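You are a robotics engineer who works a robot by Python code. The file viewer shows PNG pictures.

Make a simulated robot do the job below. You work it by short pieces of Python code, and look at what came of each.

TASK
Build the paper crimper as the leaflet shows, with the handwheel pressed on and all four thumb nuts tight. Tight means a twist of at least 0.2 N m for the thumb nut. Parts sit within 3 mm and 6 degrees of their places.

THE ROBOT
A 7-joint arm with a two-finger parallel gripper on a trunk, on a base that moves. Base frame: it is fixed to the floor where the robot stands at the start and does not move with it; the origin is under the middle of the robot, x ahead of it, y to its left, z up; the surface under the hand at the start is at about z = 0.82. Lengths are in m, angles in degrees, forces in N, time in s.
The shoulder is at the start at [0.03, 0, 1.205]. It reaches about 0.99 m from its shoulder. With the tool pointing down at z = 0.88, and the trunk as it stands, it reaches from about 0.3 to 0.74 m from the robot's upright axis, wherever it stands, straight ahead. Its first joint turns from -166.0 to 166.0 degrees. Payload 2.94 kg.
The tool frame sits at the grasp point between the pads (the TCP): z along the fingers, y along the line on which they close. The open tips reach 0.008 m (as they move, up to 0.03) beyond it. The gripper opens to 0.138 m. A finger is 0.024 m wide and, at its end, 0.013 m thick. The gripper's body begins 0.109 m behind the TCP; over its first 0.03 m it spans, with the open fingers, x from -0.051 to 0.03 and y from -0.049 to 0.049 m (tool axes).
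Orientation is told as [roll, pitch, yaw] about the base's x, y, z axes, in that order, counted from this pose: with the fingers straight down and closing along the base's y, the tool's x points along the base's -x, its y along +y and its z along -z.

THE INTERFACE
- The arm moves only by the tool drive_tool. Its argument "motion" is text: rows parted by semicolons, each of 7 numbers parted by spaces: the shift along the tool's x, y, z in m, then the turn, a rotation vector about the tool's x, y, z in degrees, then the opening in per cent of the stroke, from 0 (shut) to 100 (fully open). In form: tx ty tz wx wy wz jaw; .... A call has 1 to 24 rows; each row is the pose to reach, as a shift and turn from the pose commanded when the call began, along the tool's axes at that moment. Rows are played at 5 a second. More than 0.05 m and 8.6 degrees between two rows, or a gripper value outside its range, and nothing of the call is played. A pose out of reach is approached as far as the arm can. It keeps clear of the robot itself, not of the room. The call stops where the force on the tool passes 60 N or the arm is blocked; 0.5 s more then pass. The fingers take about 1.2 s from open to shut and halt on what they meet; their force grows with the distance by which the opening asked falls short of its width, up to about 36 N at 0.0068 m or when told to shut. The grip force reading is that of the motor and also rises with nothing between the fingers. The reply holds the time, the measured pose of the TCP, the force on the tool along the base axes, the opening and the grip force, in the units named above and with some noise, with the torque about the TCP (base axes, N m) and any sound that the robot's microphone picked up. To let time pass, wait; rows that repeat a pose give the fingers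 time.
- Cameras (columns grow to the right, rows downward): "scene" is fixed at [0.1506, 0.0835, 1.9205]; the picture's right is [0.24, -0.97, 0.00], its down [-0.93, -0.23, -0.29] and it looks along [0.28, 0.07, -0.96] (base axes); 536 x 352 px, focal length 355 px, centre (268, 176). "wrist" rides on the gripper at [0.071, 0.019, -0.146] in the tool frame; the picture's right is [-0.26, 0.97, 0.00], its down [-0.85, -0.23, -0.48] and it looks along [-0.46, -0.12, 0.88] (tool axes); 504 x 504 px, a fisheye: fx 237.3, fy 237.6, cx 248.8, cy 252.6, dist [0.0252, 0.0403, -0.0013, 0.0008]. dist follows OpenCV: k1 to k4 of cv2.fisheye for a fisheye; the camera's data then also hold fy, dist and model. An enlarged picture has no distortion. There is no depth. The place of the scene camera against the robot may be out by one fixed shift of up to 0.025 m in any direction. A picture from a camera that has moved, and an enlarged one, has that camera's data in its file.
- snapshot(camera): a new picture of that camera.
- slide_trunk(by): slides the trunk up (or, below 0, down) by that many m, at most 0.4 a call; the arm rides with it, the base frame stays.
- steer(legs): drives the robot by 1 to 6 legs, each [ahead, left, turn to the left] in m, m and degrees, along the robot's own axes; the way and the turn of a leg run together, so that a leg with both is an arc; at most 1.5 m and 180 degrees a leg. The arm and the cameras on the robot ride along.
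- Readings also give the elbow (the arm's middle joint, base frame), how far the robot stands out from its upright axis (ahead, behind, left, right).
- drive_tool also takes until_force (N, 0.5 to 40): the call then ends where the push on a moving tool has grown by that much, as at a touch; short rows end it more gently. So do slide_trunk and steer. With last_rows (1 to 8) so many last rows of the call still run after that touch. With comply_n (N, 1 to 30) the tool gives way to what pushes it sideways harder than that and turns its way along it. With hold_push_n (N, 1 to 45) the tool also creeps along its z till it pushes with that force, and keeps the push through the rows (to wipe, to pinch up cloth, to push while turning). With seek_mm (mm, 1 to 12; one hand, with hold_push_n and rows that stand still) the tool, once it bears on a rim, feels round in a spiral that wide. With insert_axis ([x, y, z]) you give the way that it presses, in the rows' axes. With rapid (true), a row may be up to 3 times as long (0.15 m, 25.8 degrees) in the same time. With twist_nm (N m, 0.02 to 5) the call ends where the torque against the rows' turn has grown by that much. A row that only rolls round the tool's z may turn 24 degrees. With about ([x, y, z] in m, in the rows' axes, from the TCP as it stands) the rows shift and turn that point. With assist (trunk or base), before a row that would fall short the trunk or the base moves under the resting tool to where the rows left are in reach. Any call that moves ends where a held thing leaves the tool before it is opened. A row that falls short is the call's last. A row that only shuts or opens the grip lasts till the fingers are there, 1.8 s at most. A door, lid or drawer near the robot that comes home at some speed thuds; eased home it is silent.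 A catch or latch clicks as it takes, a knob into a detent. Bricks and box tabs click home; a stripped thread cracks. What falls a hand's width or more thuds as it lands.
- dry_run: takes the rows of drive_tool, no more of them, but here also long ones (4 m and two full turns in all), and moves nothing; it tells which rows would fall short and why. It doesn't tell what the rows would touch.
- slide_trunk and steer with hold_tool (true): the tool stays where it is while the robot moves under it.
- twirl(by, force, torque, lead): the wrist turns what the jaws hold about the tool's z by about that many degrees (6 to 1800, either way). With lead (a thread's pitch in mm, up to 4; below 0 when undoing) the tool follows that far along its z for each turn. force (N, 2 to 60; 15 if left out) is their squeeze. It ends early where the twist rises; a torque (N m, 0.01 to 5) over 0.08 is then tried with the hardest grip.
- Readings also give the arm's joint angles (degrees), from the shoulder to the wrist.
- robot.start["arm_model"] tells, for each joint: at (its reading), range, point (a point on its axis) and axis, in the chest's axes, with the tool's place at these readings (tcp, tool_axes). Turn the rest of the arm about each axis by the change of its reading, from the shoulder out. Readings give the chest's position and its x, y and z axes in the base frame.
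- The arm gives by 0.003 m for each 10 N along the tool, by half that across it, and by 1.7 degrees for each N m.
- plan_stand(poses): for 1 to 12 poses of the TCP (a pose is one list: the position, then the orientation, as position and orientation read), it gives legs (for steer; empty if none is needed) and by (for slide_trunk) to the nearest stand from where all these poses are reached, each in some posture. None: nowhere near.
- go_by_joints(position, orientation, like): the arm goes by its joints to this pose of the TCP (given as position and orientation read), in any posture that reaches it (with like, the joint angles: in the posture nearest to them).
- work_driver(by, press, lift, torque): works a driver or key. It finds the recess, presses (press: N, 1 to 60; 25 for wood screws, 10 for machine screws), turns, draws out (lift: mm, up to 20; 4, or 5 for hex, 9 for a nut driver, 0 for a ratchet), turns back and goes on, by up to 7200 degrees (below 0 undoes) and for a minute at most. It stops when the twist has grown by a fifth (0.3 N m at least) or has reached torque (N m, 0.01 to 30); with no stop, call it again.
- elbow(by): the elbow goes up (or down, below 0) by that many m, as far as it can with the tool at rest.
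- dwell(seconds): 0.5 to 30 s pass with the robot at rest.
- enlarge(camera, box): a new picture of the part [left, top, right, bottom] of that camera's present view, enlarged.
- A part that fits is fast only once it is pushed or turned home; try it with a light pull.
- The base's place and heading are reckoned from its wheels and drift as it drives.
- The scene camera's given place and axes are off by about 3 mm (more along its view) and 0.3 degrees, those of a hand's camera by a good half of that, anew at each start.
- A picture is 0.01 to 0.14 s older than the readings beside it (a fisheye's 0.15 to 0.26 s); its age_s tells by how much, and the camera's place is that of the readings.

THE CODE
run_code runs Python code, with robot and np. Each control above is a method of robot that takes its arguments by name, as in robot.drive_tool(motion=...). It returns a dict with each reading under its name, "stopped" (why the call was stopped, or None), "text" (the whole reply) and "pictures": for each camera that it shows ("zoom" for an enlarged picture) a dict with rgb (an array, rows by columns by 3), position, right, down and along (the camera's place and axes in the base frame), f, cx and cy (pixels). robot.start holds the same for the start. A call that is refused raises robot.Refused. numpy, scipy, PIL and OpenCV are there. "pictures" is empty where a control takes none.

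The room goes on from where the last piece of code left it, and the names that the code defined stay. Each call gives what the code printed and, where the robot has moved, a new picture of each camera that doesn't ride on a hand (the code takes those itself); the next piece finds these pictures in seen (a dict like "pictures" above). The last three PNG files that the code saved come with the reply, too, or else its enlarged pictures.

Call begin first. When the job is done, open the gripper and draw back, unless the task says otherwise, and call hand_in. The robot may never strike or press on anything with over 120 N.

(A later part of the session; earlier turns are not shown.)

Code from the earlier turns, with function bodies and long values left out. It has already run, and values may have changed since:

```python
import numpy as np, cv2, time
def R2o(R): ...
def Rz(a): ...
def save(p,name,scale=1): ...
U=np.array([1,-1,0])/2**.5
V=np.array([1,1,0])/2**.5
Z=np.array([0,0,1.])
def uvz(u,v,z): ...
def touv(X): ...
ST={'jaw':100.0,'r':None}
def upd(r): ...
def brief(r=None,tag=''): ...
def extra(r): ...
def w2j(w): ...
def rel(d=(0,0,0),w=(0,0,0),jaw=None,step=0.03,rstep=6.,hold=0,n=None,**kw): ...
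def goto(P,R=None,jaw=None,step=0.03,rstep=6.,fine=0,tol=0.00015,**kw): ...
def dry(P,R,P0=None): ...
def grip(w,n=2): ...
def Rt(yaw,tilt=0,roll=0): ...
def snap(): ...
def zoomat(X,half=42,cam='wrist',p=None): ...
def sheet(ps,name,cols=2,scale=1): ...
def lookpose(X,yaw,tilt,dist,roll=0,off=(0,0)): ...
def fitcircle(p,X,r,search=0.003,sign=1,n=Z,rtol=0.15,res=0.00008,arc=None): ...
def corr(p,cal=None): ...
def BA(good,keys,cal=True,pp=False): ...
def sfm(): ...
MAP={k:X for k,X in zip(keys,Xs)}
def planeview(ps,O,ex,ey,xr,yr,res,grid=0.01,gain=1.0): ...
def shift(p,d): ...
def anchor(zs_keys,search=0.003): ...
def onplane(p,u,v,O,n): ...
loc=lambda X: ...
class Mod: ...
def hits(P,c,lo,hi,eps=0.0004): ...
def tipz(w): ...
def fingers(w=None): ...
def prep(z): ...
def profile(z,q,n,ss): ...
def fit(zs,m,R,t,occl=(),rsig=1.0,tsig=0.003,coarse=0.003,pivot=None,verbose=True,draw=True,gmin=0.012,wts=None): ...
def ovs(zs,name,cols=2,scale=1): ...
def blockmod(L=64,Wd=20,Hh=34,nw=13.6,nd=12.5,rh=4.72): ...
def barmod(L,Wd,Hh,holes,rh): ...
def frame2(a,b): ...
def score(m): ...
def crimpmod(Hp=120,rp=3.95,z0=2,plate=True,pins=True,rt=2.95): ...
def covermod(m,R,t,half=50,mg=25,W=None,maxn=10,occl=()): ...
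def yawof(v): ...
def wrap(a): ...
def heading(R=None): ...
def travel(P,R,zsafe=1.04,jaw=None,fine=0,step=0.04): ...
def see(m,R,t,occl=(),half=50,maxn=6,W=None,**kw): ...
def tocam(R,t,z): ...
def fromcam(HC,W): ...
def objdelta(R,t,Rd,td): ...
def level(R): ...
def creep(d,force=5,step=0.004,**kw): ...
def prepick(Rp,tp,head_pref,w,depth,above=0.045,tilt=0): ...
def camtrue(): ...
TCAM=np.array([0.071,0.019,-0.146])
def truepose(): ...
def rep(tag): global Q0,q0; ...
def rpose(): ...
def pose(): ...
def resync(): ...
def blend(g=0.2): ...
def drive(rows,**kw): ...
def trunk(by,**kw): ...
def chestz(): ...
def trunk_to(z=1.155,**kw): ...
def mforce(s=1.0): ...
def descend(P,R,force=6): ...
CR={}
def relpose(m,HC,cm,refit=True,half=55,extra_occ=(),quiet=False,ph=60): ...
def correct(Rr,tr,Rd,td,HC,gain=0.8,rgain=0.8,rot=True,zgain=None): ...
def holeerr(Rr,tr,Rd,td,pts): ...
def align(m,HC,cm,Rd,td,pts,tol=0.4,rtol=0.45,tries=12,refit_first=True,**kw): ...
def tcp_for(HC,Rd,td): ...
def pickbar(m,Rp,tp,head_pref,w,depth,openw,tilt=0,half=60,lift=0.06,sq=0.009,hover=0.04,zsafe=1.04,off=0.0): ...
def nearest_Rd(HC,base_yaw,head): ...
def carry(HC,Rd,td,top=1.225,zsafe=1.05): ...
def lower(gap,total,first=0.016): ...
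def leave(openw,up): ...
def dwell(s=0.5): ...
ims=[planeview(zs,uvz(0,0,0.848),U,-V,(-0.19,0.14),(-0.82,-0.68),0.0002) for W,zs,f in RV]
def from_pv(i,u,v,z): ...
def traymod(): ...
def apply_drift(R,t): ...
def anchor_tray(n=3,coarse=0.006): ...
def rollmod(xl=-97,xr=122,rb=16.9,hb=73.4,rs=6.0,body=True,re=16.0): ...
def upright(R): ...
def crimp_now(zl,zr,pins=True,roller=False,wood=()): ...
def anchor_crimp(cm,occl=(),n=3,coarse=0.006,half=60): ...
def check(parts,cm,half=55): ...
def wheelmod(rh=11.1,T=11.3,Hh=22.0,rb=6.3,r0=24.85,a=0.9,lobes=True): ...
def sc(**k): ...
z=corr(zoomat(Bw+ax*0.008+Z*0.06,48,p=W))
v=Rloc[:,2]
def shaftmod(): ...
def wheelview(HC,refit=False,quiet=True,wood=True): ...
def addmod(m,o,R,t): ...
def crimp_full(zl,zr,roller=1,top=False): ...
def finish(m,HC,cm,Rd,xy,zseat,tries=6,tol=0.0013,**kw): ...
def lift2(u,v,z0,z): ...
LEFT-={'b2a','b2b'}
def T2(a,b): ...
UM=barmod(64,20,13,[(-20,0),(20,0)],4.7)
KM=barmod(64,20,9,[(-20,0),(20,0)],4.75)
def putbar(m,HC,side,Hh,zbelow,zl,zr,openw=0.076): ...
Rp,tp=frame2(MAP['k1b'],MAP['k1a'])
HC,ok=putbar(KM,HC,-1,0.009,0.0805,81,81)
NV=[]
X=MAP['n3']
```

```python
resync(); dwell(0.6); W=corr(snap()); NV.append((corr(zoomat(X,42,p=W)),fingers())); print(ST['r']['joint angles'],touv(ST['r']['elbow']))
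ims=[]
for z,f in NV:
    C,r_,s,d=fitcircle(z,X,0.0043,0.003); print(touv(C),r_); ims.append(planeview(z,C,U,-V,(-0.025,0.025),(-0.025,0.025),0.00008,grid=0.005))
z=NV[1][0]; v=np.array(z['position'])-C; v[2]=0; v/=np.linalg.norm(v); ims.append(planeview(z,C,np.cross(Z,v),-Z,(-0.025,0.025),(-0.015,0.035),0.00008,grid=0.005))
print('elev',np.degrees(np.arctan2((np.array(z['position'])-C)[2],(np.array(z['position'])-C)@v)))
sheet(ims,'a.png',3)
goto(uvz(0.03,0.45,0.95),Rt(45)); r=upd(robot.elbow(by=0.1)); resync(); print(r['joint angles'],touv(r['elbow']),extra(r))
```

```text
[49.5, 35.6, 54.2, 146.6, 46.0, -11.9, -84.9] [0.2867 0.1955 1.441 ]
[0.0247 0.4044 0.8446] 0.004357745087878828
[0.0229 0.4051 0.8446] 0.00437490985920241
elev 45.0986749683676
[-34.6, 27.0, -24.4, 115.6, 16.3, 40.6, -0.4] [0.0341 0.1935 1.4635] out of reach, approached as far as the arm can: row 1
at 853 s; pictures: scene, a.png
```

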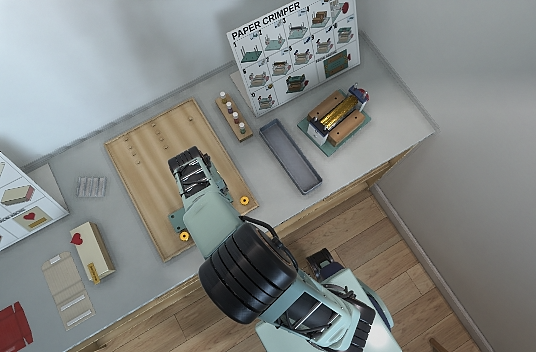

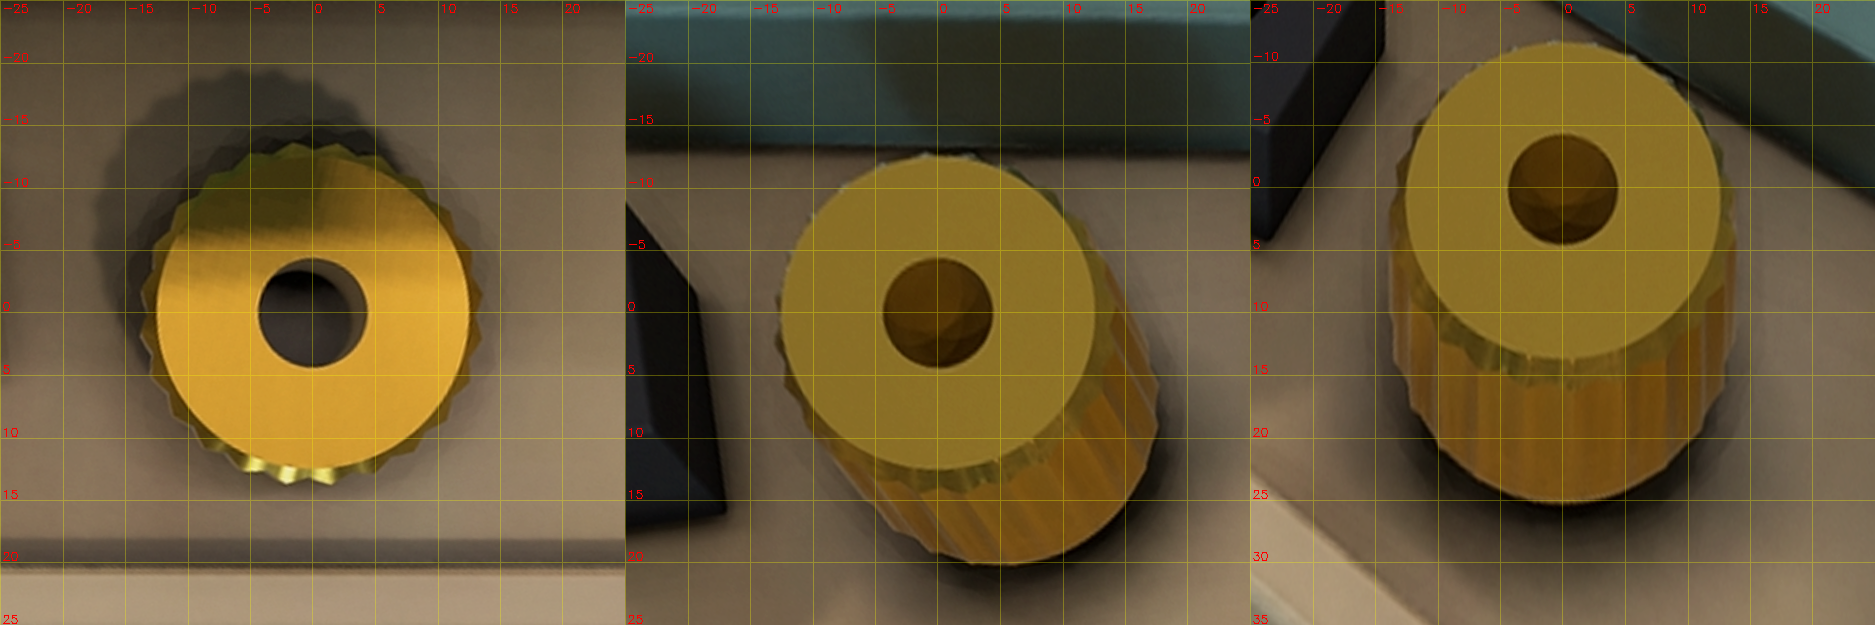

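```python
lib22=r'''
def nutmod():
    m=Mod(); m.circ((0,0,0),(0,0,1),12.5); m.circ((0,0,0),(0,0,1),4.35); m.circ((0,0,-11),(0,0,-1),12.7,True)
    for ang in (10,25,45,65,80):
        x,y=13.4*np.cos(np.radians(ang)),13.4*np.sin(np.radians(ang)); m.occ((-x,-y,-10.4),(x,y,0.0))
    return m
def picknut(X,head,depth,zsafe=1.03,openw=0.038):
    Rg=Rt(head); Pg=X-Z*depth+Z*tipz(0.027); Rn=Rz(head)
    travel(Pg+Z*0.03,Rg,jaw=w2j(openw),zsafe=zsafe); dwell(0.6)
    R_,t_,zs,i=see(NM,Rn,X,rsig=(0.1,0.1,0.01),tsig=(0.003,0.003,0.0006),half=42); print('seen off map',touv(t_-X)*1e3)
    if np.linalg.norm(t_-X)>0.004 or i['inl']<0.4*i['n']: ovs(zs,'a.png'); raise RuntimeError('nut not where expected')
    Pg=Pg+(t_-X)*np.array([.5,.5,0]); descend(Pg,Rg,4); grip(0.017,3); dwell(); brief(tag='gripped')
    if abs(ST['r']['gripper_width']-0.027)>0.003: raise RuntimeError('odd width')
    creep(Z*0.01,10,step=0.003); rel(Z*0.03); dwell(0.7)
    W=corr(snap()); R_,t_,zs,i=see(NM,Rn,X+Z*0.04,rsig=(1,1,0.01),tsig=0.002,half=42,W=W,coarse=0.004); HC=tocam(R_,t_,W); p,Rm=pose()
    print('in tool',Rm.T@(t_-p),'axis',Rm.T@R_[:,2]); ovs(zs,'a.png',1); return HC
'''
open('lib.py','a').write(lib22); exec(lib22); NM=nutmod()
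HC=picknut(MAP['n3'],45,0.0058,zsafe=0.93)
Xn=uvz(-0.02,0.56,0.8446); W=corr(snap()); R_,t_=fromcam(HC,W)
goto(pose()[0]+(Xn-t_)*[1,1,0]); r=creep(-Z*0.03,4,step=0.004); r=creep(-Z*0.016,2.5,step=0.002); brief()
W=corr(snap()); R_,t_=fromcam(HC,W); print(touv(t_))
assert r['stopped'] and abs(t_[2]-0.8446)<0.003
grip(0.04,3); dwell(); rel(Z*0.03); dwell(0.6)
R_,t_,zs,i=see(NM,Rz(45),np.array([t_[0],t_[1],0.8446]),rsig=(0.1,0.1,0.01),tsig=(0.003,0.003,0.0003),half=42); MAP['n3']=t_; print(touv(t_)); ovs(zs,'b.png',1)
```

```text
fit n 138 inl 103 rms 0.048 dt [ 0.47  0.95 -0.06] dr [0. 0. 0.] sd [0.1  0.1  0.01 0.18 0.13 0.53]
seen off map [-0.9527  0.4745 -0.0618]
gripped t 858.8 uvz [0.0227 0.405  0.8683] o [0.1, -0.1, 45.0] F [-0.2, 0.17, -0.25] T [0.02, 0.02, 0.0] w 0.0273 g 32.4  
fit n 117 inl 102 rms 0.097 dt [ 0.25  2.36 -1.17] dr [-0.07 -0.03 -0.  ] sd [0.85 0.8  0.01 0.38 0.21 1.04]
in tool [0.0003 0.0018 0.0239] axis [-0.0007  0.0022 -1.    ]
 t 866.7 uvz [-0.0187  0.5606  0.8695] o [0.1, -0.1, 45.0] F [-0.9, 0.3, 0.8] T [0.0, -0.04, -0.01] w 0.0273 g 31.6 STOP:stopped in row 7: the force on the tool changed by as much as was asked; the commanded pose now lies on the row's line, as far along as the tool got joints allow a turn about the tool's z of: [200.0, -230.0] | stopped in row 7: the force on the tool changed by as much as was asked; the commanded pose now lies on the row's line, as far along as the tool got
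[-0.0204  0.5609  0.846 ]
fit n 138 inl 115 rms 0.037 dt [-0.78 -1.46 -0.01] dr [ 0.  0. -0.] sd [0.1  0.1  0.01 0.11 0.09 0.29]
[-0.0189  0.5601  0.8446]
at 869 s; pictures: scene, a.png, b.png
```

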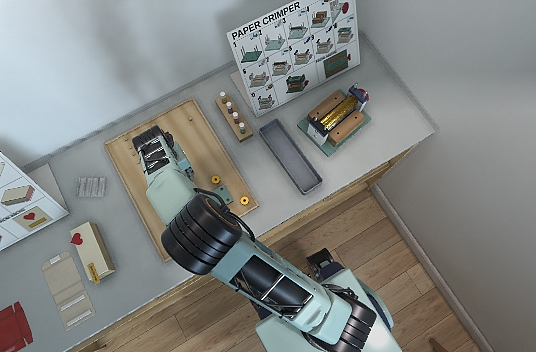

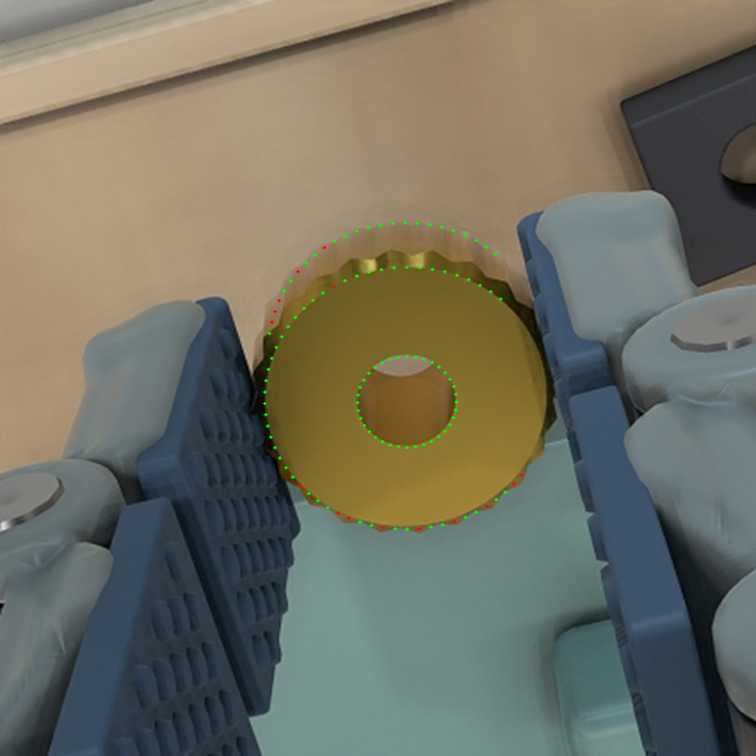

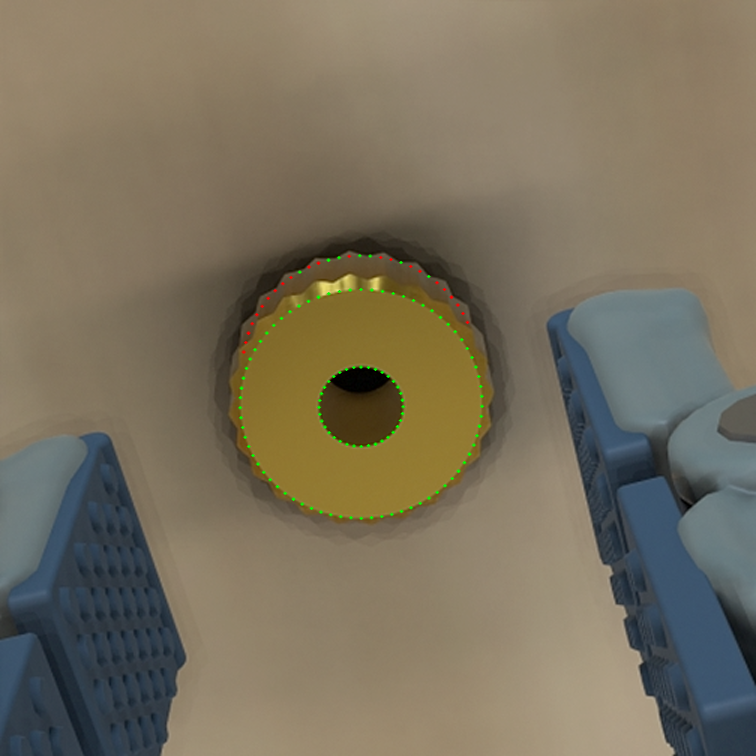

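```python
Rp,tp=frame2(MAP['k2b'],MAP['k2a']); tp[2]=0.8374
Rg=Rt(yawof(Rp[:,0])+90); Pg=tp-Z*0.0065+Z*tipz(0.064)+Rp[:,0]*0.001
travel(Pg+Z*0.022,Rg,zsafe=0.92,jaw=w2j(0.072)); dwell(0.6)
D=[]
for k in range(2):
    R_,t_,zs,i=see(KM,Rp,tp,rsig=(0.1,0.1,1),tsig=(0.003,0.003,0.0006),half=60); D.append(t_-tp); print(touv(t_-tp)*1e3)
    if k==0: rel(-Z*0.003); dwell(0.6)
tp=tp+np.mean(D,0)*[0.7,0.7,0]; Rp=level(R_); Rg=Rt(yawof(Rp[:,0])+90); Pg=tp-Z*0.0065+Z*tipz(0.064)+Rp[:,0]*0.001
goto(Pg+Z*0.017,Rg); r=creep(Pg-pose()[0],3,step=0.002); brief(); z=zoomat(tp,70); save(z,'a.png',1.4)
```

```text
fit n 234 inl 224 rms 0.065 dt [-1.16  0.24  0.35] dr [ 0.   -0.    0.07] sd [0.1  0.1  0.15 0.13 0.11 0.38]
[-1.1898  0.0723  0.3515]
fit n 234 inl 221 rms 0.051 dt [-0.23 -0.55 -0.06] dr [ 0.   0.  -0.1] sd [0.1  0.1  0.15 0.12 0.1  0.35]
[-0.1481 -0.5763 -0.0557]
 t 876.2 uvz [-0.0355  0.4063  0.8685] o [-0.1, 0.2, 52.8] F [0.2, -0.2, -0.1] T [-0.01, 0.02, -0.02] w 0.0719 g 0.1 STOP:stopped in row 5: the force on the tool changed by as much as was asked; the commanded pose now lies on the row's line, as far along as the tool got joints allow a turn about the tool's z of: [210.0, -240.0] | stopped in row 5: the force on the tool changed by as much as was asked; the commanded pose now lies on the row's line, as far along as the tool got
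at 876 s; pictures: scene, a.png
```

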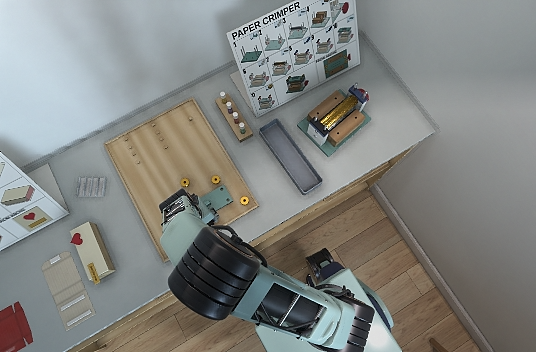

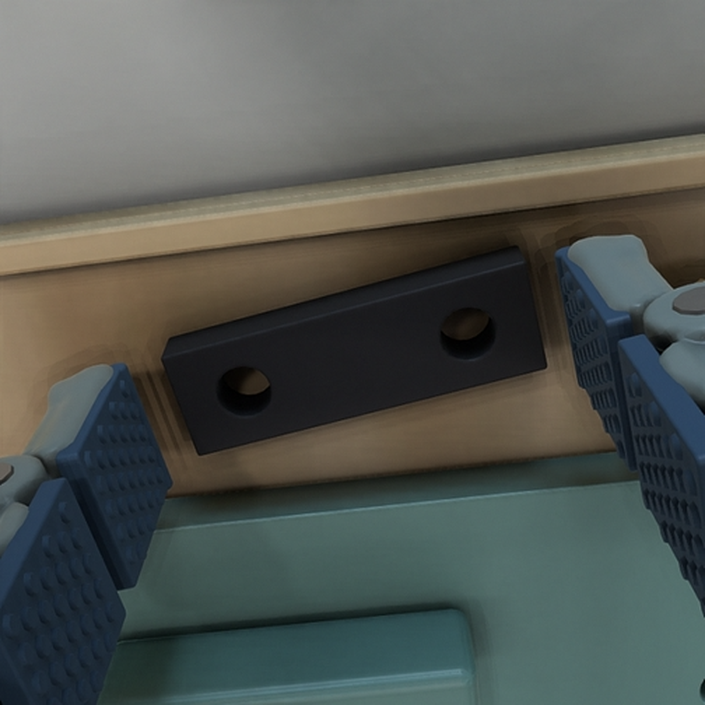

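```python
rel(Z*0.03); 
def parknut(HC,Xn):
    W=corr(snap()); R_,t_=fromcam(HC,W)
    goto(pose()[0]+(Xn-t_)*[1,1,0]); r=creep(-Z*0.03,4,step=0.004); r=creep(-Z*0.016,2.5,step=0.002)
    W=corr(snap()); R_,t_=fromcam(HC,W); print(touv(t_))
    assert r['stopped'] and abs(t_[2]-0.8446)<0.003
    grip(0.04,3); dwell(); rel(Z*0.03); dwell(0.6)
    R_,t_,zs,i=see(NM,Rz(45),np.array([t_[0],t_[1],0.8446]),rsig=(0.1,0.1,0.01),tsig=(0.003,0.003,0.0003),half=42); return t_
HC=picknut(MAP['n2'],45,0.0058,zsafe=0.895)
MAP['n2']=parknut(HC,uvz(-0.09,0.56,0.8446)); print(touv(MAP['n2']))
HC=pickbar(KM,Rp,tp,53,0.064,0.0065,0.076,zsafe=0.90,hover=0.03,lift=0.05)
```

```text
fit n 138 inl 114 rms 0.054 dt [0.9  0.34 0.12] dr [-0. -0.  0.] sd [0.1  0.1  0.01 0.18 0.13 0.51]
seen off map [-0.3452  0.8987  0.1265]
gripped t 882.3 uvz [-0.0977  0.4127  0.8684] o [0.0, 0.0, 45.2] F [0.23, 0.06, 0.6] T [-0.05, 0.04, 0.02] w 0.0272 g 31.7  
fit n 114 inl 98 rms 0.060 dt [2.01 2.75 0.16] dr [0.07 0.1  0.  ] sd [0.81 0.78 0.01 0.36 0.19 0.95]
in tool [-0.0012  0.0023  0.0235] axis [-0.0017 -0.001  -1.    ]
[-0.0889  0.5592  0.8445]
fit n 138 inl 117 rms 0.042 dt [ 1.04 -0.51 -0.  ] dr [ 0.  0. -0.] sd [0.1  0.1  0.01 0.11 0.09 0.29]
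[-0.0884  0.5602  0.8446]
fit n 234 inl 218 rms 0.051 dt [0.87 0.52 0.58] dr [ 0.05 -0.03  0.13] sd [0.42 0.44 0.2  0.14 0.12 0.47]
seen off map [0.7771 0.629  0.5821]
gripped t 899.5 uvz [-0.0365  0.4064  0.8589] o [0.0, 0.3, 52.9] F [0.19, 0.07, 0.26] T [0.0, 0.0, 0.0] w 0.0641 g 29.4  
lifted t 902.5 uvz [-0.0346  0.4071  0.9072] o [0.0, 0.3, 52.9] F [-0.2, -0.22, 0.07] T [0.0, 0.0, 0.0] w 0.0641 g 30.0  
fit n 214 inl 177 rms 0.066 dt [ 1.54  1.03 -2.28] dr [-2.51  0.06  0.07] sd [0.94 1.16 0.53 0.2  0.19 0.62]
in tool [-0.0007 -0.0011  0.0242] tilt [-1.97  1.55  0.  ]
at 902 s; pictures: scene, a.png
```

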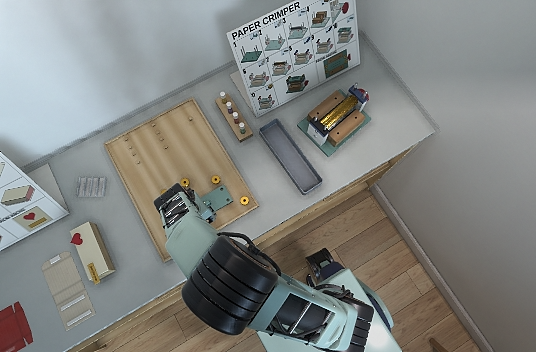

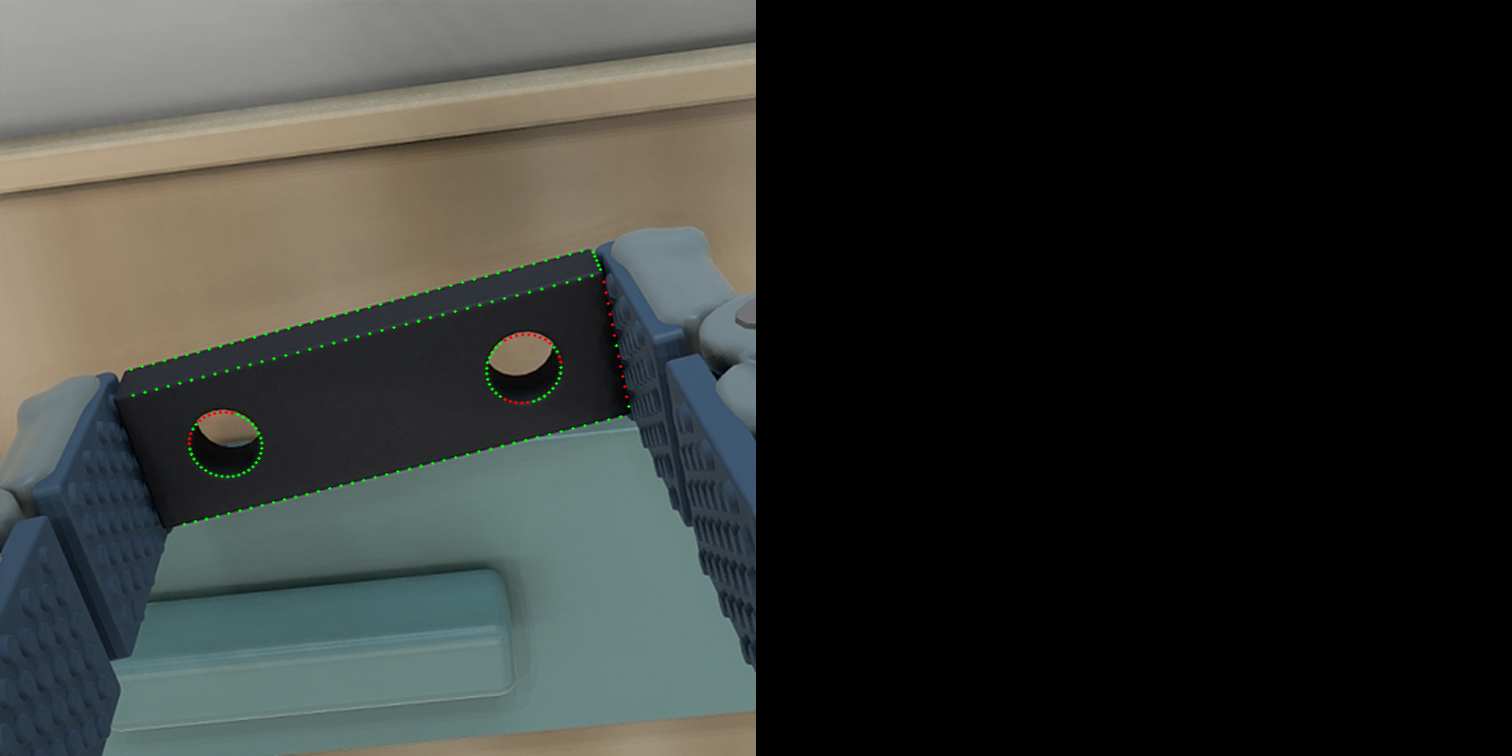

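```python
W=corr(snap()); R_,t_=fromcam(HC,W); z=corr(zoomat(t_,52,p=W)); o=[]
for dx in (-0.0006,0,0.0006):
    o.append(fit([z],KM,Rp,t_+pose()[1][:,0]*dx,[fingers()],rsig=0.3,tsig=0.002,coarse=0.0012,draw=False))
R_,t_,i=max(o,key=lambda x:x[2]['inl']); R_,t_,i=fit([z],KM,R_,t_,[fingers()],rsig=0.3,coarse=0); HC=tocam(R_,t_,W); ovs([z],'c.png',1)
HC,ok=putbar(KM,HC,1,0.009,0.0808,90,81); print(ok)
```

```text
fit n 214 inl 160 rms 0.057 dt [-0.1  -0.89  0.12] dr [-0.01 -0.02  0.04] sd [0.29 0.28 0.17 0.18 0.18 0.55]
fit n 214 inl 160 rms 0.058 dt [-0.1  -0.3   0.15] dr [-0.01 -0.02  0.04] sd [0.29 0.28 0.17 0.18 0.18 0.55]
fit n 214 inl 161 rms 0.060 dt [-0.1   0.28  0.2 ] dr [-0.01 -0.02  0.04] sd [0.29 0.28 0.17 0.18 0.18 0.55]
fit n 214 inl 161 rms 0.058 dt [-0.01 -0.    0.01] dr [-0.01 -0.01  0.01] sd [0.29 0.28 0.17 0.18 0.18 0.56]
over t 909.8 uvz [0.583  0.5069 0.9993] o [-0.2, 0.2, 145.6] F [0.05, 0.01, 0.22] T [-0.03, -0.01, -0.02] w 0.0641 g 29.6  
fit n 213 inl 150 rms 0.066 dt [ 0.09  0.   -0.04] dr [0.01 0.   0.02] sd [0.45 0.45 0.22 0.15 0.21 0.52]
fit n 278 inl 190 rms 0.091 dt [-1.67 -1.46 -1.95] dr [-0.02 -0.03 -0.08] sd [0.1  0.1  0.05 0.12 0.13 0.2 ]
0 err [-0.36 -0.06  8.16] max 0.47 rot [0.11 0.09 0.29] inl 190 / 278 base dt [-1.7 -1.5 -2. ]
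1 err [0.7  0.58 1.14] max 0.98 rot [0.16 0.18 0.25] inl 179 / 245 base dt [-2.4 -0.2 -0.9]
2 err [-0.76 -0.89  0.29] max 1.24 rot [0.14 0.14 0.29] inl 184 / 254 base dt [-2.3 -0.2 -1.1]
3 err [-1.1  -0.82  0.02] max 1.46 rot [0.15 0.12 0.29] inl 177 / 246 base dt [-2.  -0.3 -0.8]
4 err [ 0.25 -0.09 -0.04] max 0.35 rot [0.17 0.23 0.27] inl 185 / 247 base dt [-1.8 -0.5 -1.3]
down -0.0404 [0.24 0.22 0.36] True
at [84.75  0.73 91.28] rot [0.07 0.12 0.27]
True
at 920 s; pictures: scene, c.png, a.png, b.png
```

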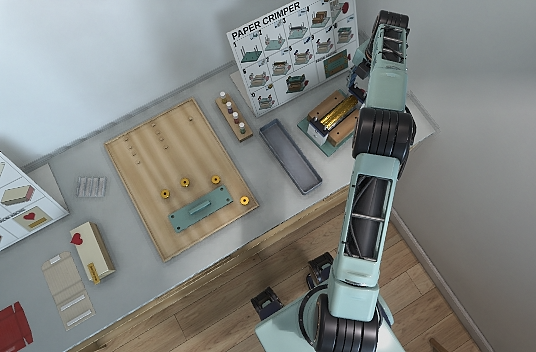

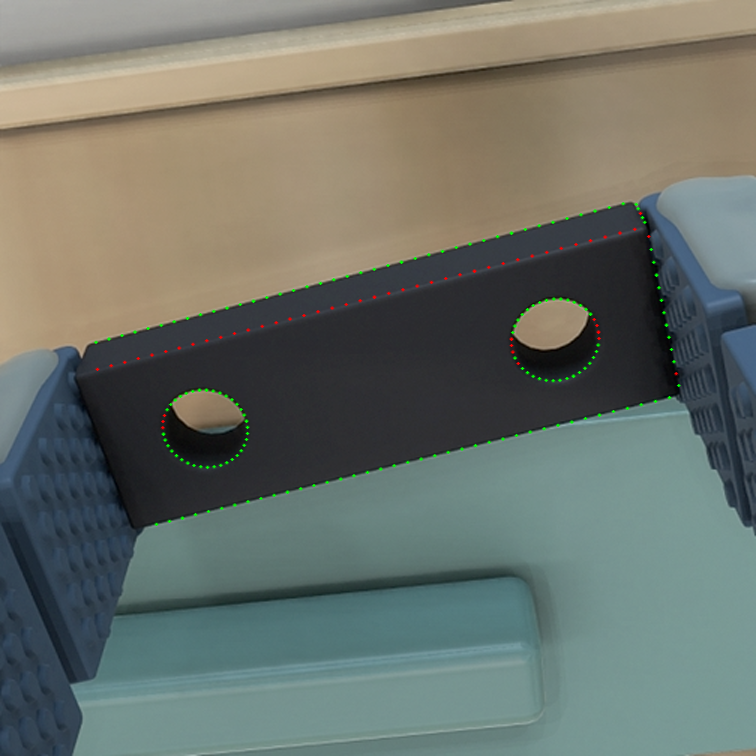

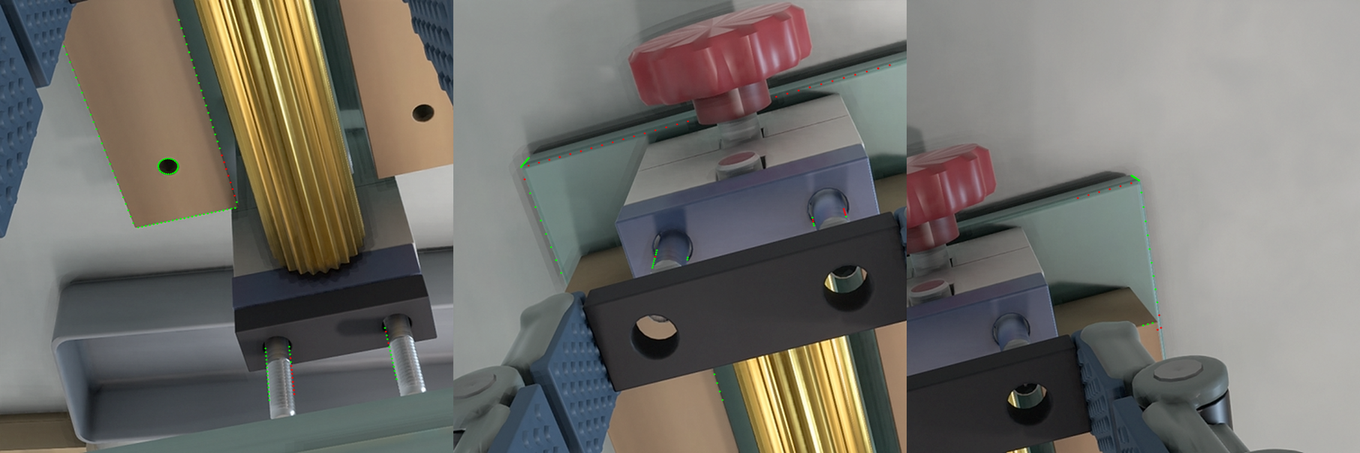

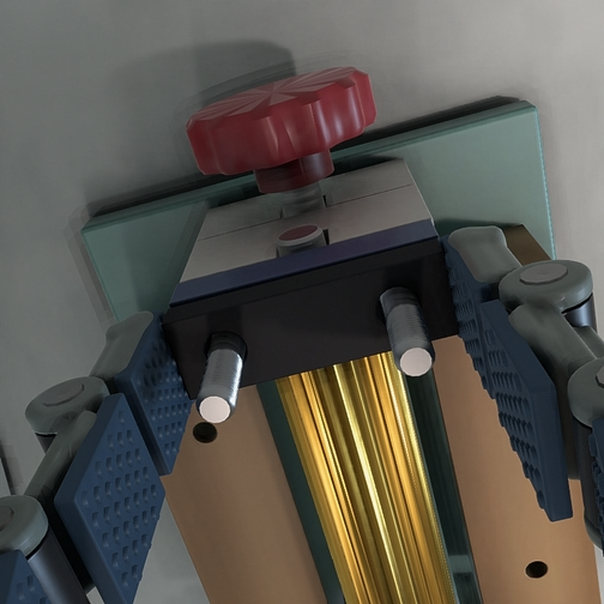

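```python
leave(0.076,0.045); goto(pose()[0]+Z*0.04); trunk_to(1.17)
goto(uvz(0.45,0.44,1.05),Rt(75,10),rstep=8)
P,R=lookpose(CR['t']+Z*0.06,55.5,48,0.29,off=(0.0,0)); print(touv(P),dry(P,R)[:80])
cam=P+R@TCAM; print('cam',touv(cam))
goto(P,R,jaw=100); dwell(0.6); print(ST['r']['joint angles'],touv(ST['r']['elbow']))
CM=crimp_full(91,91,roller=2)
W=corr(snap()); Rc,tc,zs,i=see(CM,CR['R'],CR['t'],rsig=0.15,half=55,W=W,maxn=5)
zl=[corr(zoomat(tc+Rc@np.array([s*0.085,-0.03,0.06]),62,p=W)) for s in (-1,1)]
sheet([planeview(z,tc+Rc@np.array([s*0.085,-0.032,0]),Rc[:,0],-Z,(-0.04,0.04),(-0.125,0.01),0.00013,grid=0.01,gain=1.7) for s,z in zip((-1,1),zl)],'a.png',2)
save(zoomat(tc+Z*0.05,120)['rgb'][::-1,::-1],'b.png',1.8)
```

```text
left t 924.8 uvz [0.5831 0.508  0.9923] o [-0.2, 0.2, 145.6] F [-0.1, 0.2, -0.4] T [0.0, 0.0, -0.02] w 0.0762 g 0.0  
[0.5165 0.3856 0.971 ] every row is in reach
cam [0.5262 0.2288 1.016 ]
[65.4, 37.0, -4.3, 112.5, 74.2, 52.2, -139.9] [0.3581 0.1252 1.4374]
fit n 502 inl 234 rms 0.087 dt [-0.19  0.86  0.66] dr [-0.02  0.1  -0.06] sd [0.1  0.08 0.1  0.12 0.14 0.09]
at 932 s; pictures: scene, a.png, b.png
```

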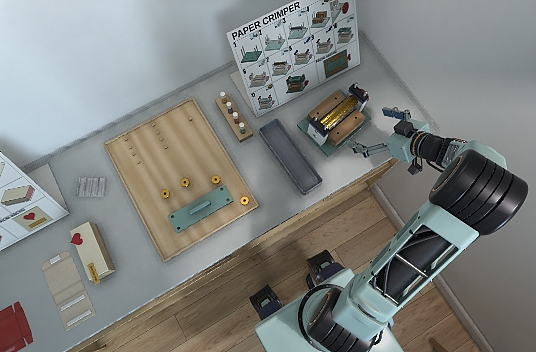

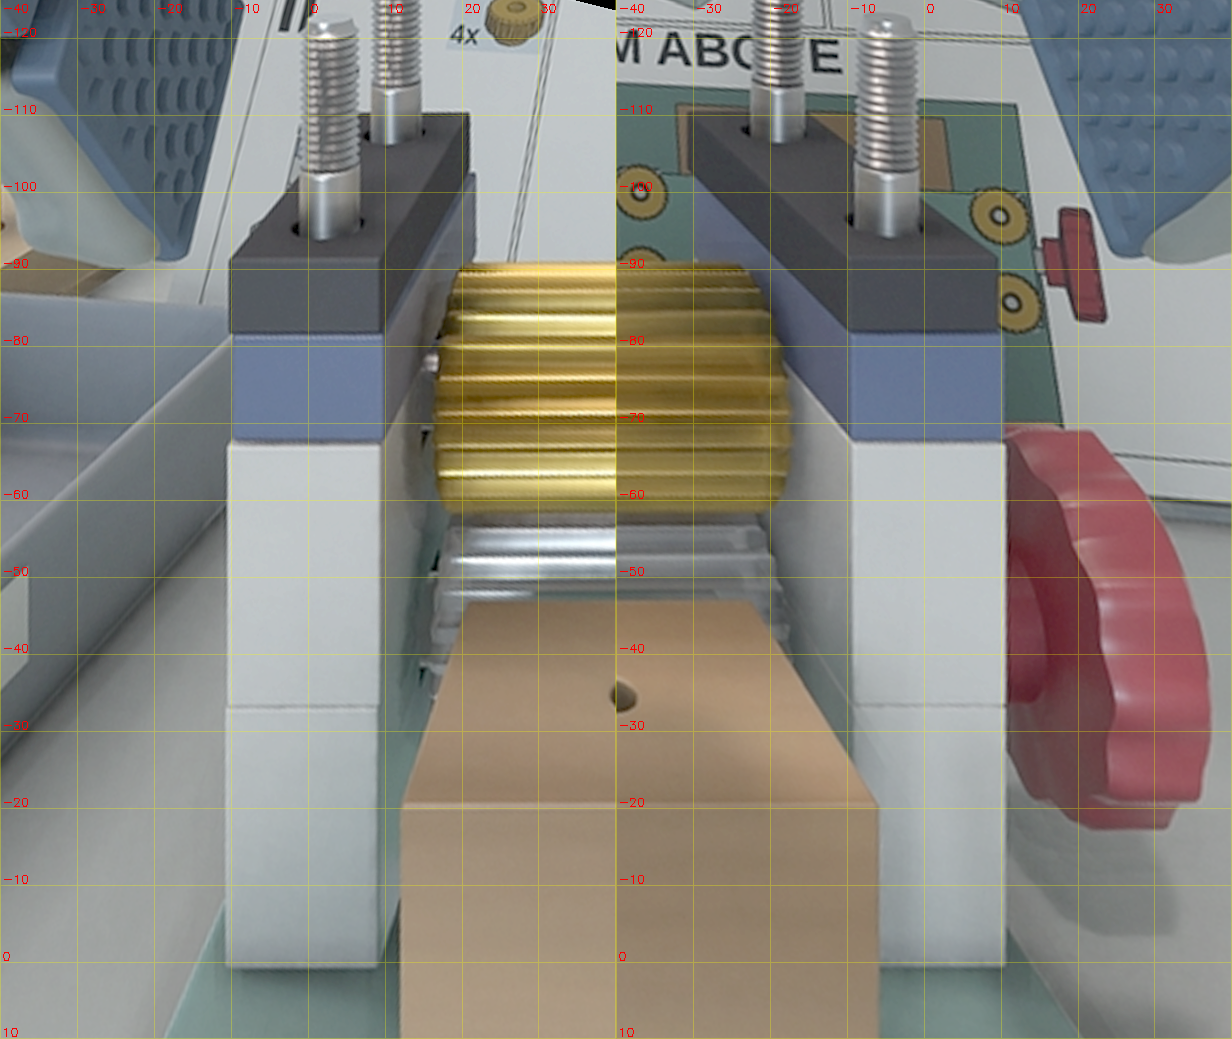

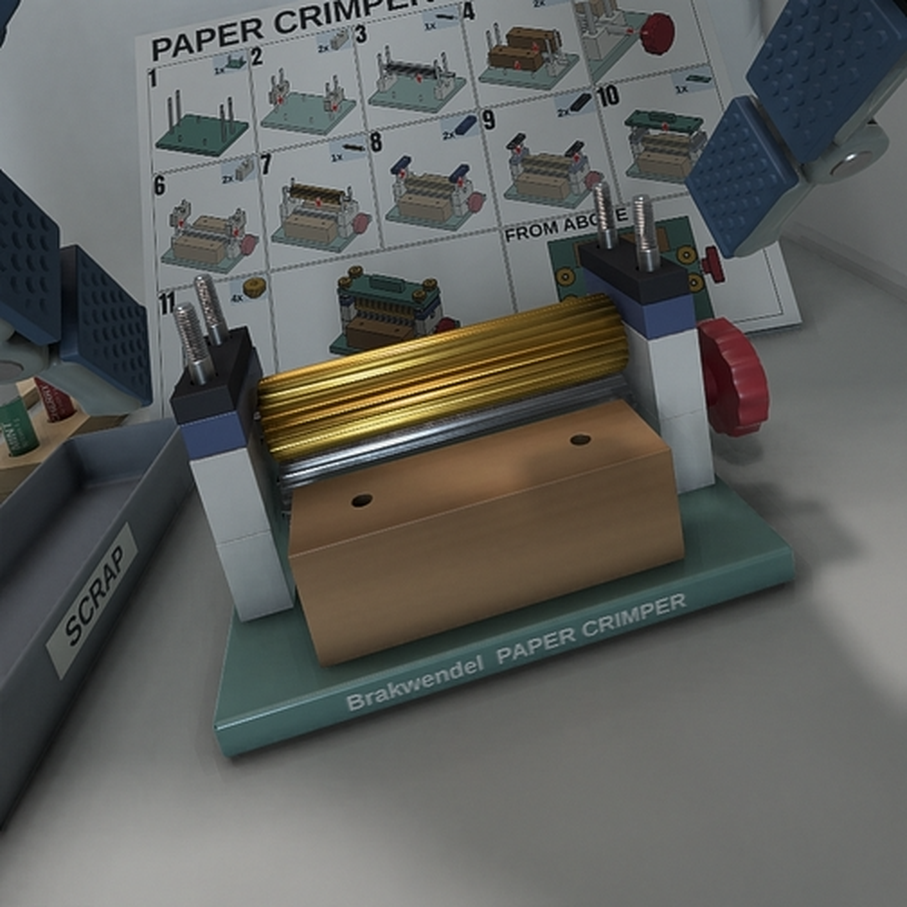

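```python
goto(uvz(0.42,0.42,1.05),Rt(60,10),rstep=6); trunk_to(1.16)
Rp,tp=frame2((MAP['t2']+MAP['t4'])/2,(MAP['t1']+MAP['t3'])/2)
goto(uvz(0.1,0.46,1.02),Rt(90,0),step=0.04,rstep=8)
Rg=Rt(yawof(Rp[:,0])+180); goto(tp+Z*0.085,Rg,jaw=w2j(0.03)); dwell(0.6); print(ST['r']['joint angles'])
TPM=barmod(198,62,12,[(-85,-20),(-85,20),(85,-20),(85,20)],4.83)
W=corr(snap()); R_,t_,zs,i=see(Mod().circ((-85,-20,0),Z,4.83).circ((85,-20,0),Z,4.83).circ((-85,20,0),Z,4.83).circ((85,20,0),Z,4.83),Rp,tp,rsig=0.2,W=W,half=55); print(touv(t_-tp)*1e3)
zs+= [corr(zoomat(tp+Rp[:,0]*x,65,p=W)) for x in (0.07,0.02,-0.05)]
sheet([planeview(zs,t_+Z*h,R_[:,0],-R_[:,1],(-0.11,0.11),(-0.04,0.04),0.00013,grid=0.005,gain=1.3) for h in (0,0.016)],'a.png',1)
```

```text
[-15.4, 31.3, 4.4, 110.5, -3.7, 38.5, -67.7]
fit n 120 inl 104 rms 0.069 dt [-0.72  1.17  0.08] dr [-0.   -0.04  0.01] sd [0.19 0.19 0.06 0.09 0.1  0.39]
[-0.7074  1.1827  0.0541]
at 939 s; pictures: scene, a.png
```

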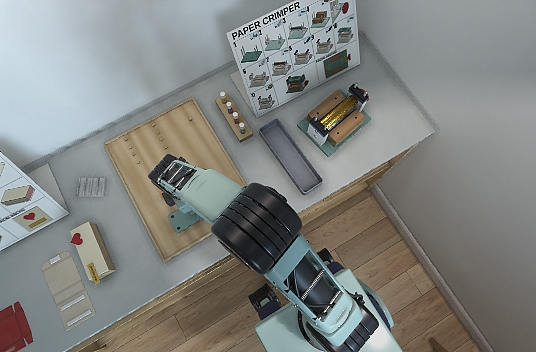

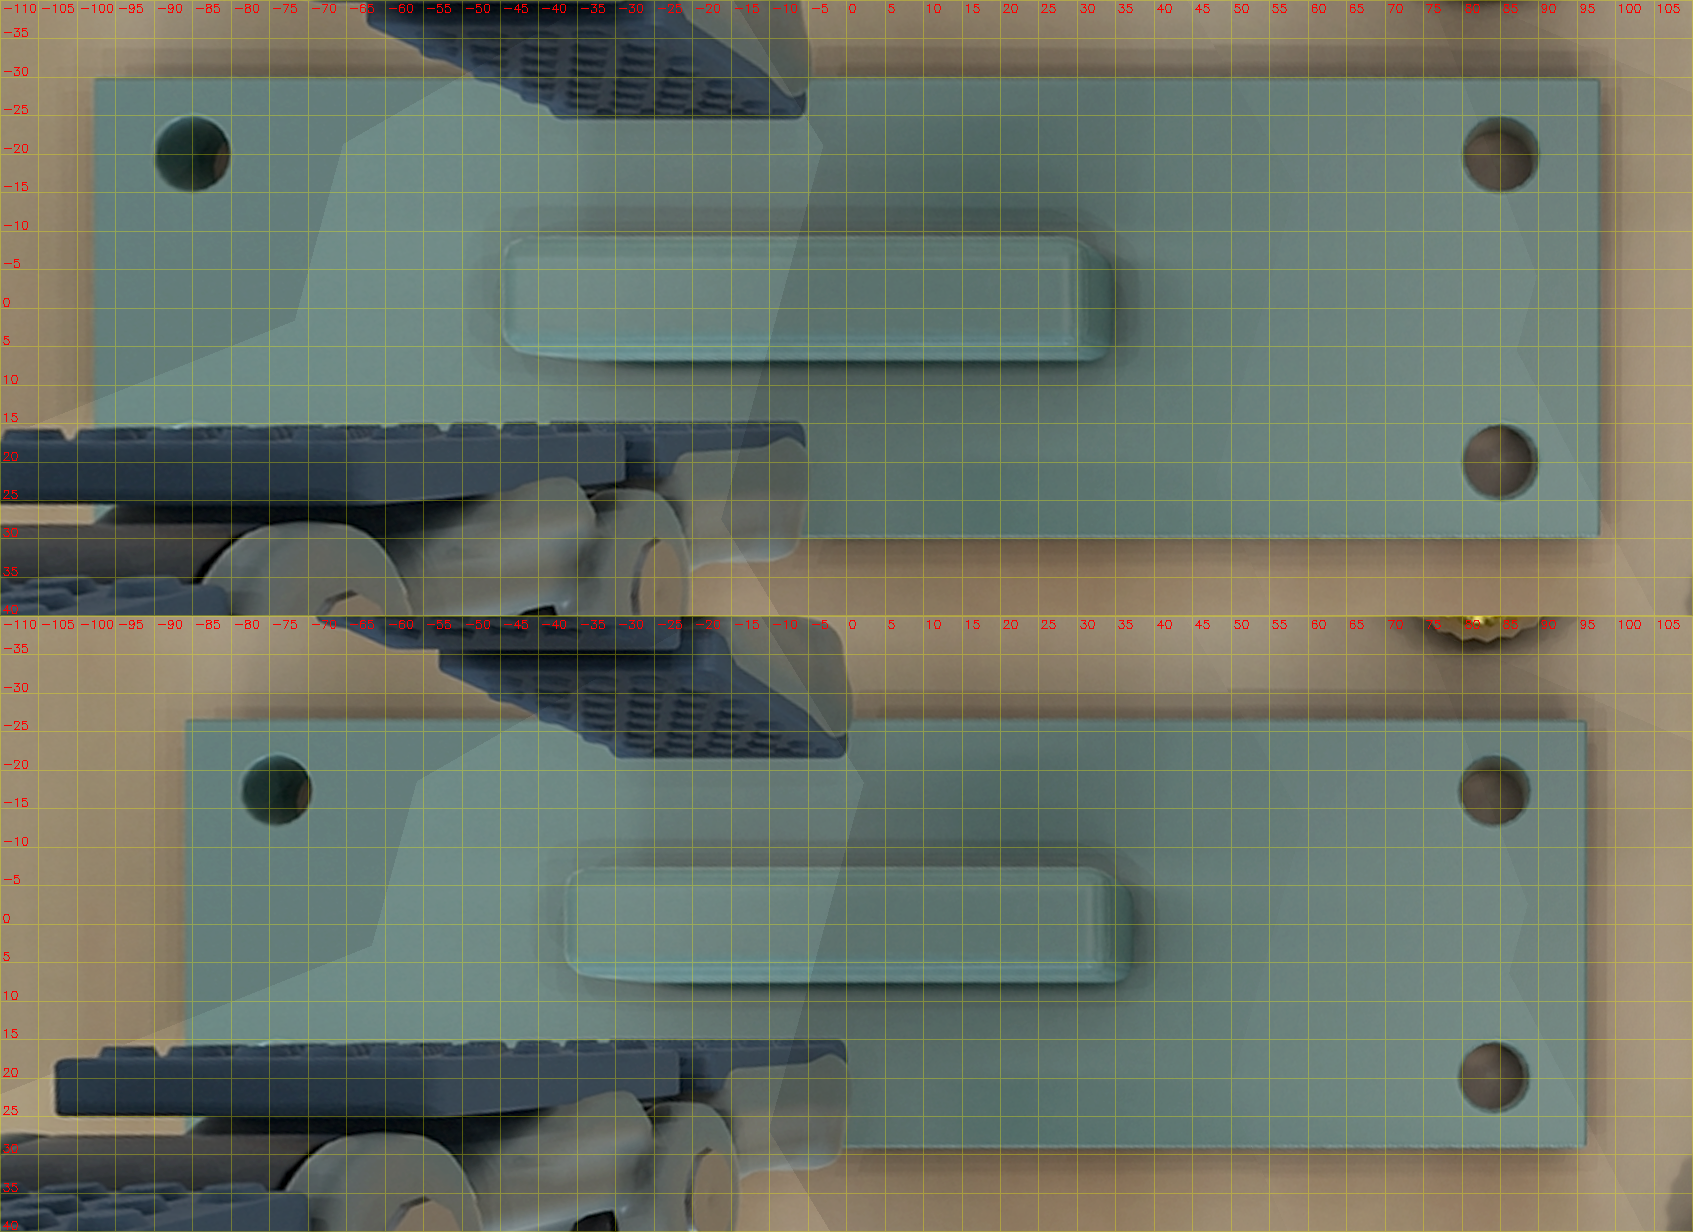

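```python
lib23=r'''
def topmod():
    m=Mod().box((-97.9,-29.9,-12),(97.9,29.9,0),occ=False)
    for x in (-85,85):
        for y in (-20,20): m.circ((x,y,0),(0,0,1),4.83)
    m.occ((-80.5,-30,-12),(80.5,30,0)); m.occ((-98,-15.5,-12),(98,15.5,0)); m.occ((-35,-7,-1),(35,7,20))
    for s in (-1,1):
        m.occ((-98,min(s*24.5,s*30),-12),(98,max(s*24.5,s*30),0)); m.occ((min(s*89.5,s*98),-30,-12),(max(s*89.5,s*98),30,0))
    return m
'''
open('lib.py','a').write(lib23); exec(lib23); TPM=topmod()
tp=tp+(t_-tp)*[0.5,0.5,0]; Pg=tp+Z*(0.003+tipz(0.014))
descend(Pg,Rg,4); f0=mforce(); grip(0.0,3); dwell(); brief(tag='gripped')
r=creep(Z*0.008,15,step=0.002); print(mforce()-f0); rel(Z*0.04,step=0.01); dwell(0.8); brief()
W=corr(snap()); R_,t_,zs,i=see(TPM,Rp,tp+Z*0.048,rsig=1.5,half=55,W=W,coarse=0.004); HC=tocam(R_,t_,W); p,Rm=pose(); print('in tool',Rm.T@(t_-p),Rm.T@R_)
ovs(zs,'a.png',3,0.7); LEFT-={'t1','t2','t3','t4'}
```

```text
gripped t 944.0 uvz [-0.0175  0.4622  0.8703] o [0.0, -0.4, 134.3] F [0.67, -0.4, -0.1] T [0.0, 0.02, -0.02] w 0.0141 g 35.4  
[ 0.18 -0.25 -4.17]
 t 948.2 uvz [-0.0161  0.4637  0.919 ] o [0.0, -0.4, 134.3] F [0.08, -0.25, -4.36] T [0.02, 0.02, -0.02] w 0.0141 g 35.7  
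fit n 191 inl 170 rms 0.075 dt [ 1.44 -0.82  0.96] dr [ 0.19  0.11 -0.11] sd [0.66 0.68 0.07 0.11 0.08 0.49]
in tool [0.0016 0.0007 0.0302] [[ 1.      0.0012 -0.0002]
 [ 0.0012 -1.      0.0039]
 [-0.0002 -0.0039 -1.    ]]
at 948 s; pictures: scene, a.png
```

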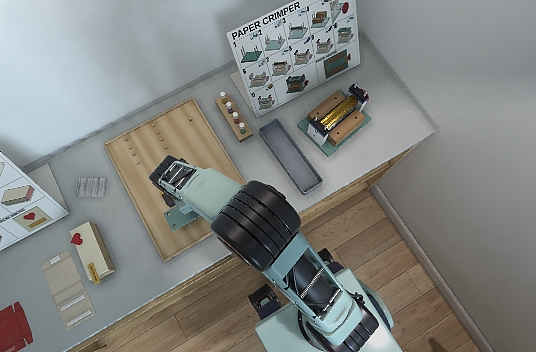

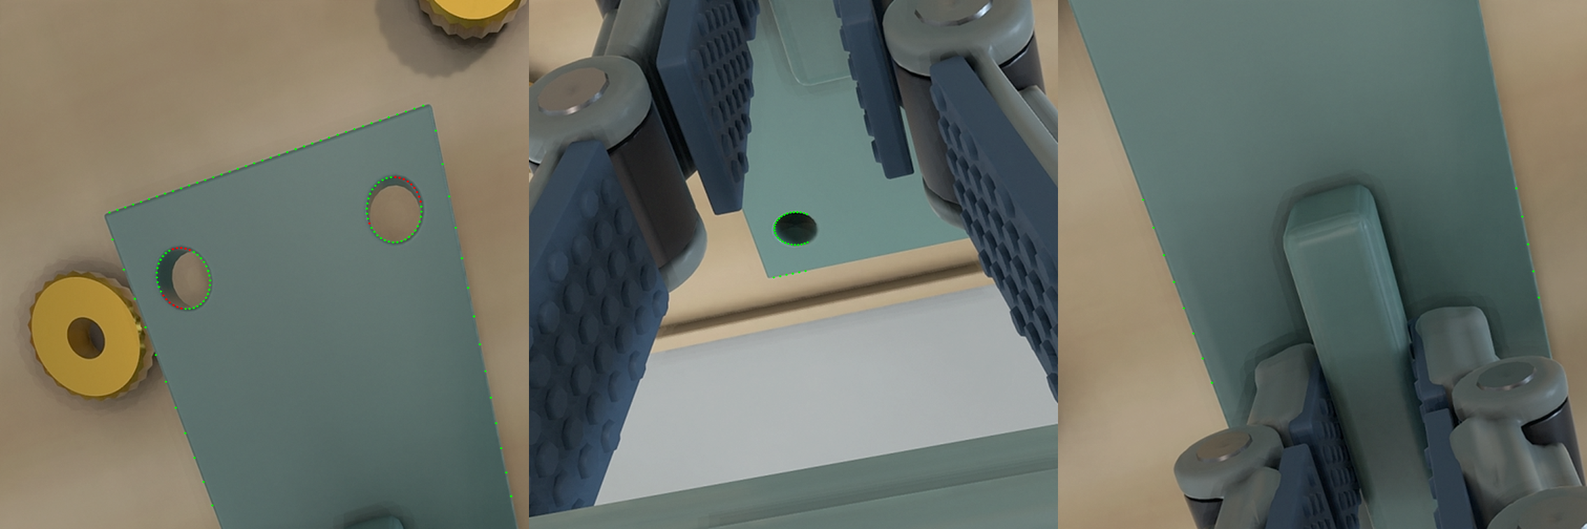

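```python
CM=crimp_full(91.5,91.5,roller=2)
Rd=nearest_Rd(HC,0,145); td=np.array([0,0,0.1365])
goto(pose()[0]+Z*0.06,step=0.015); trunk_to(1.21)
P,R=tcp_for(HC,CR['R']@Rd,CR['R']@td+CR['t']); print(touv(P),R2o(R),dry(P,R))
goto(uvz(0.22,0.47,1.06),Rt(140),step=0.025,rstep=2)
goto(P+Z*0.05,R,step=0.025,rstep=2); goto(P+Z*0.008,R,step=0.01); dwell()
HP=[(x,y,-0.012) for x in (-0.085,0.085) for y in (-0.02,0.02)]
HC,ok=align(TPM,HC,CM,Rd,td,HP,tol=0.55,rtol=0.5,tries=16,ph=55); print(ok)
W=corr(snap()); Rp,tp=fromcam(HC,W); z=corr(zoomat(CR['t']+CR['R']@np.array([0.085,0,0.13]),42,p=W))
ovs(CR['zs'],'a.png',3,0.6); save(z,'b.png',2)
```

```text
[0.5003 0.4919 1.0053] [  0.1721  -0.0865 145.3815] every row is in reach
fit n 194 inl 156 rms 0.084 dt [-0.06 -0.    0.09] dr [-0.04 -0.02 -0.1 ] sd [0.4  0.31 0.07 0.11 0.09 0.41]
fit n 199 inl 142 rms 0.077 dt [-1.1  -0.15 -0.8 ] dr [ 0.02 -0.   -0.06] sd [0.12 0.12 0.07 0.13 0.09 0.24]
0 err [ 0.91  2.61 10.61] max 3.13 rot [ 0.07 -0.1   0.24] inl 142 / 199 base dt [-1.1 -0.1 -0.8]
1 err [ 0.86 -0.78 -0.08] max 1.35 rot [ 0.06 -0.26  0.14] inl 159 / 221 base dt [-0.5 -0.9  1.2]
2 err [-0.56 -0.7   0.38] max 1.07 rot [ 0.04 -0.23  0.13] inl 171 / 241 base dt [-0.  -1.2  0.3]
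3 err [0.56 0.15 0.1 ] max 0.77 rot [ 0.05 -0.19  0.2 ] inl 152 / 211 base dt [-0.2  0.   1.1]
4 err [ 0.67 -1.15  0.4 ] max 1.64 rot [ 0.09 -0.21  0.21] inl 152 / 223 base dt [-0.5  0.2  0.3]
5 err [-0.66  0.39  0.02] max 1.07 rot [ 0.04 -0.21  0.25] inl 181 / 239 base dt [-0.8 -0.8  0.1]
6 err [ 0.74  0.13 -0.14] max 1.04 rot [ 0.05 -0.17 -0.31] inl 161 / 235 base dt [-1.7 -2.1  0.1]
7 err [-0.14  1.13 -0.36] max 1.19 rot [-0.23  0.11 -0.03] inl 133 / 217 base dt [-1.6 -0.4  0.3]
8 err [-0.64 -0.81 -0.73] max 1.10 rot [-0.25  0.06  0.05] inl 178 / 236 base dt [-0.6 -0.7 -0.9]
9 err [-0.21  0.24  0.32] max 0.37 rot [-0.27  0.02  0.04] inl 181 / 239 base dt [-0.9 -1.2 -0.8]
True
at 968 s; pictures: scene, a.png, b.png
```

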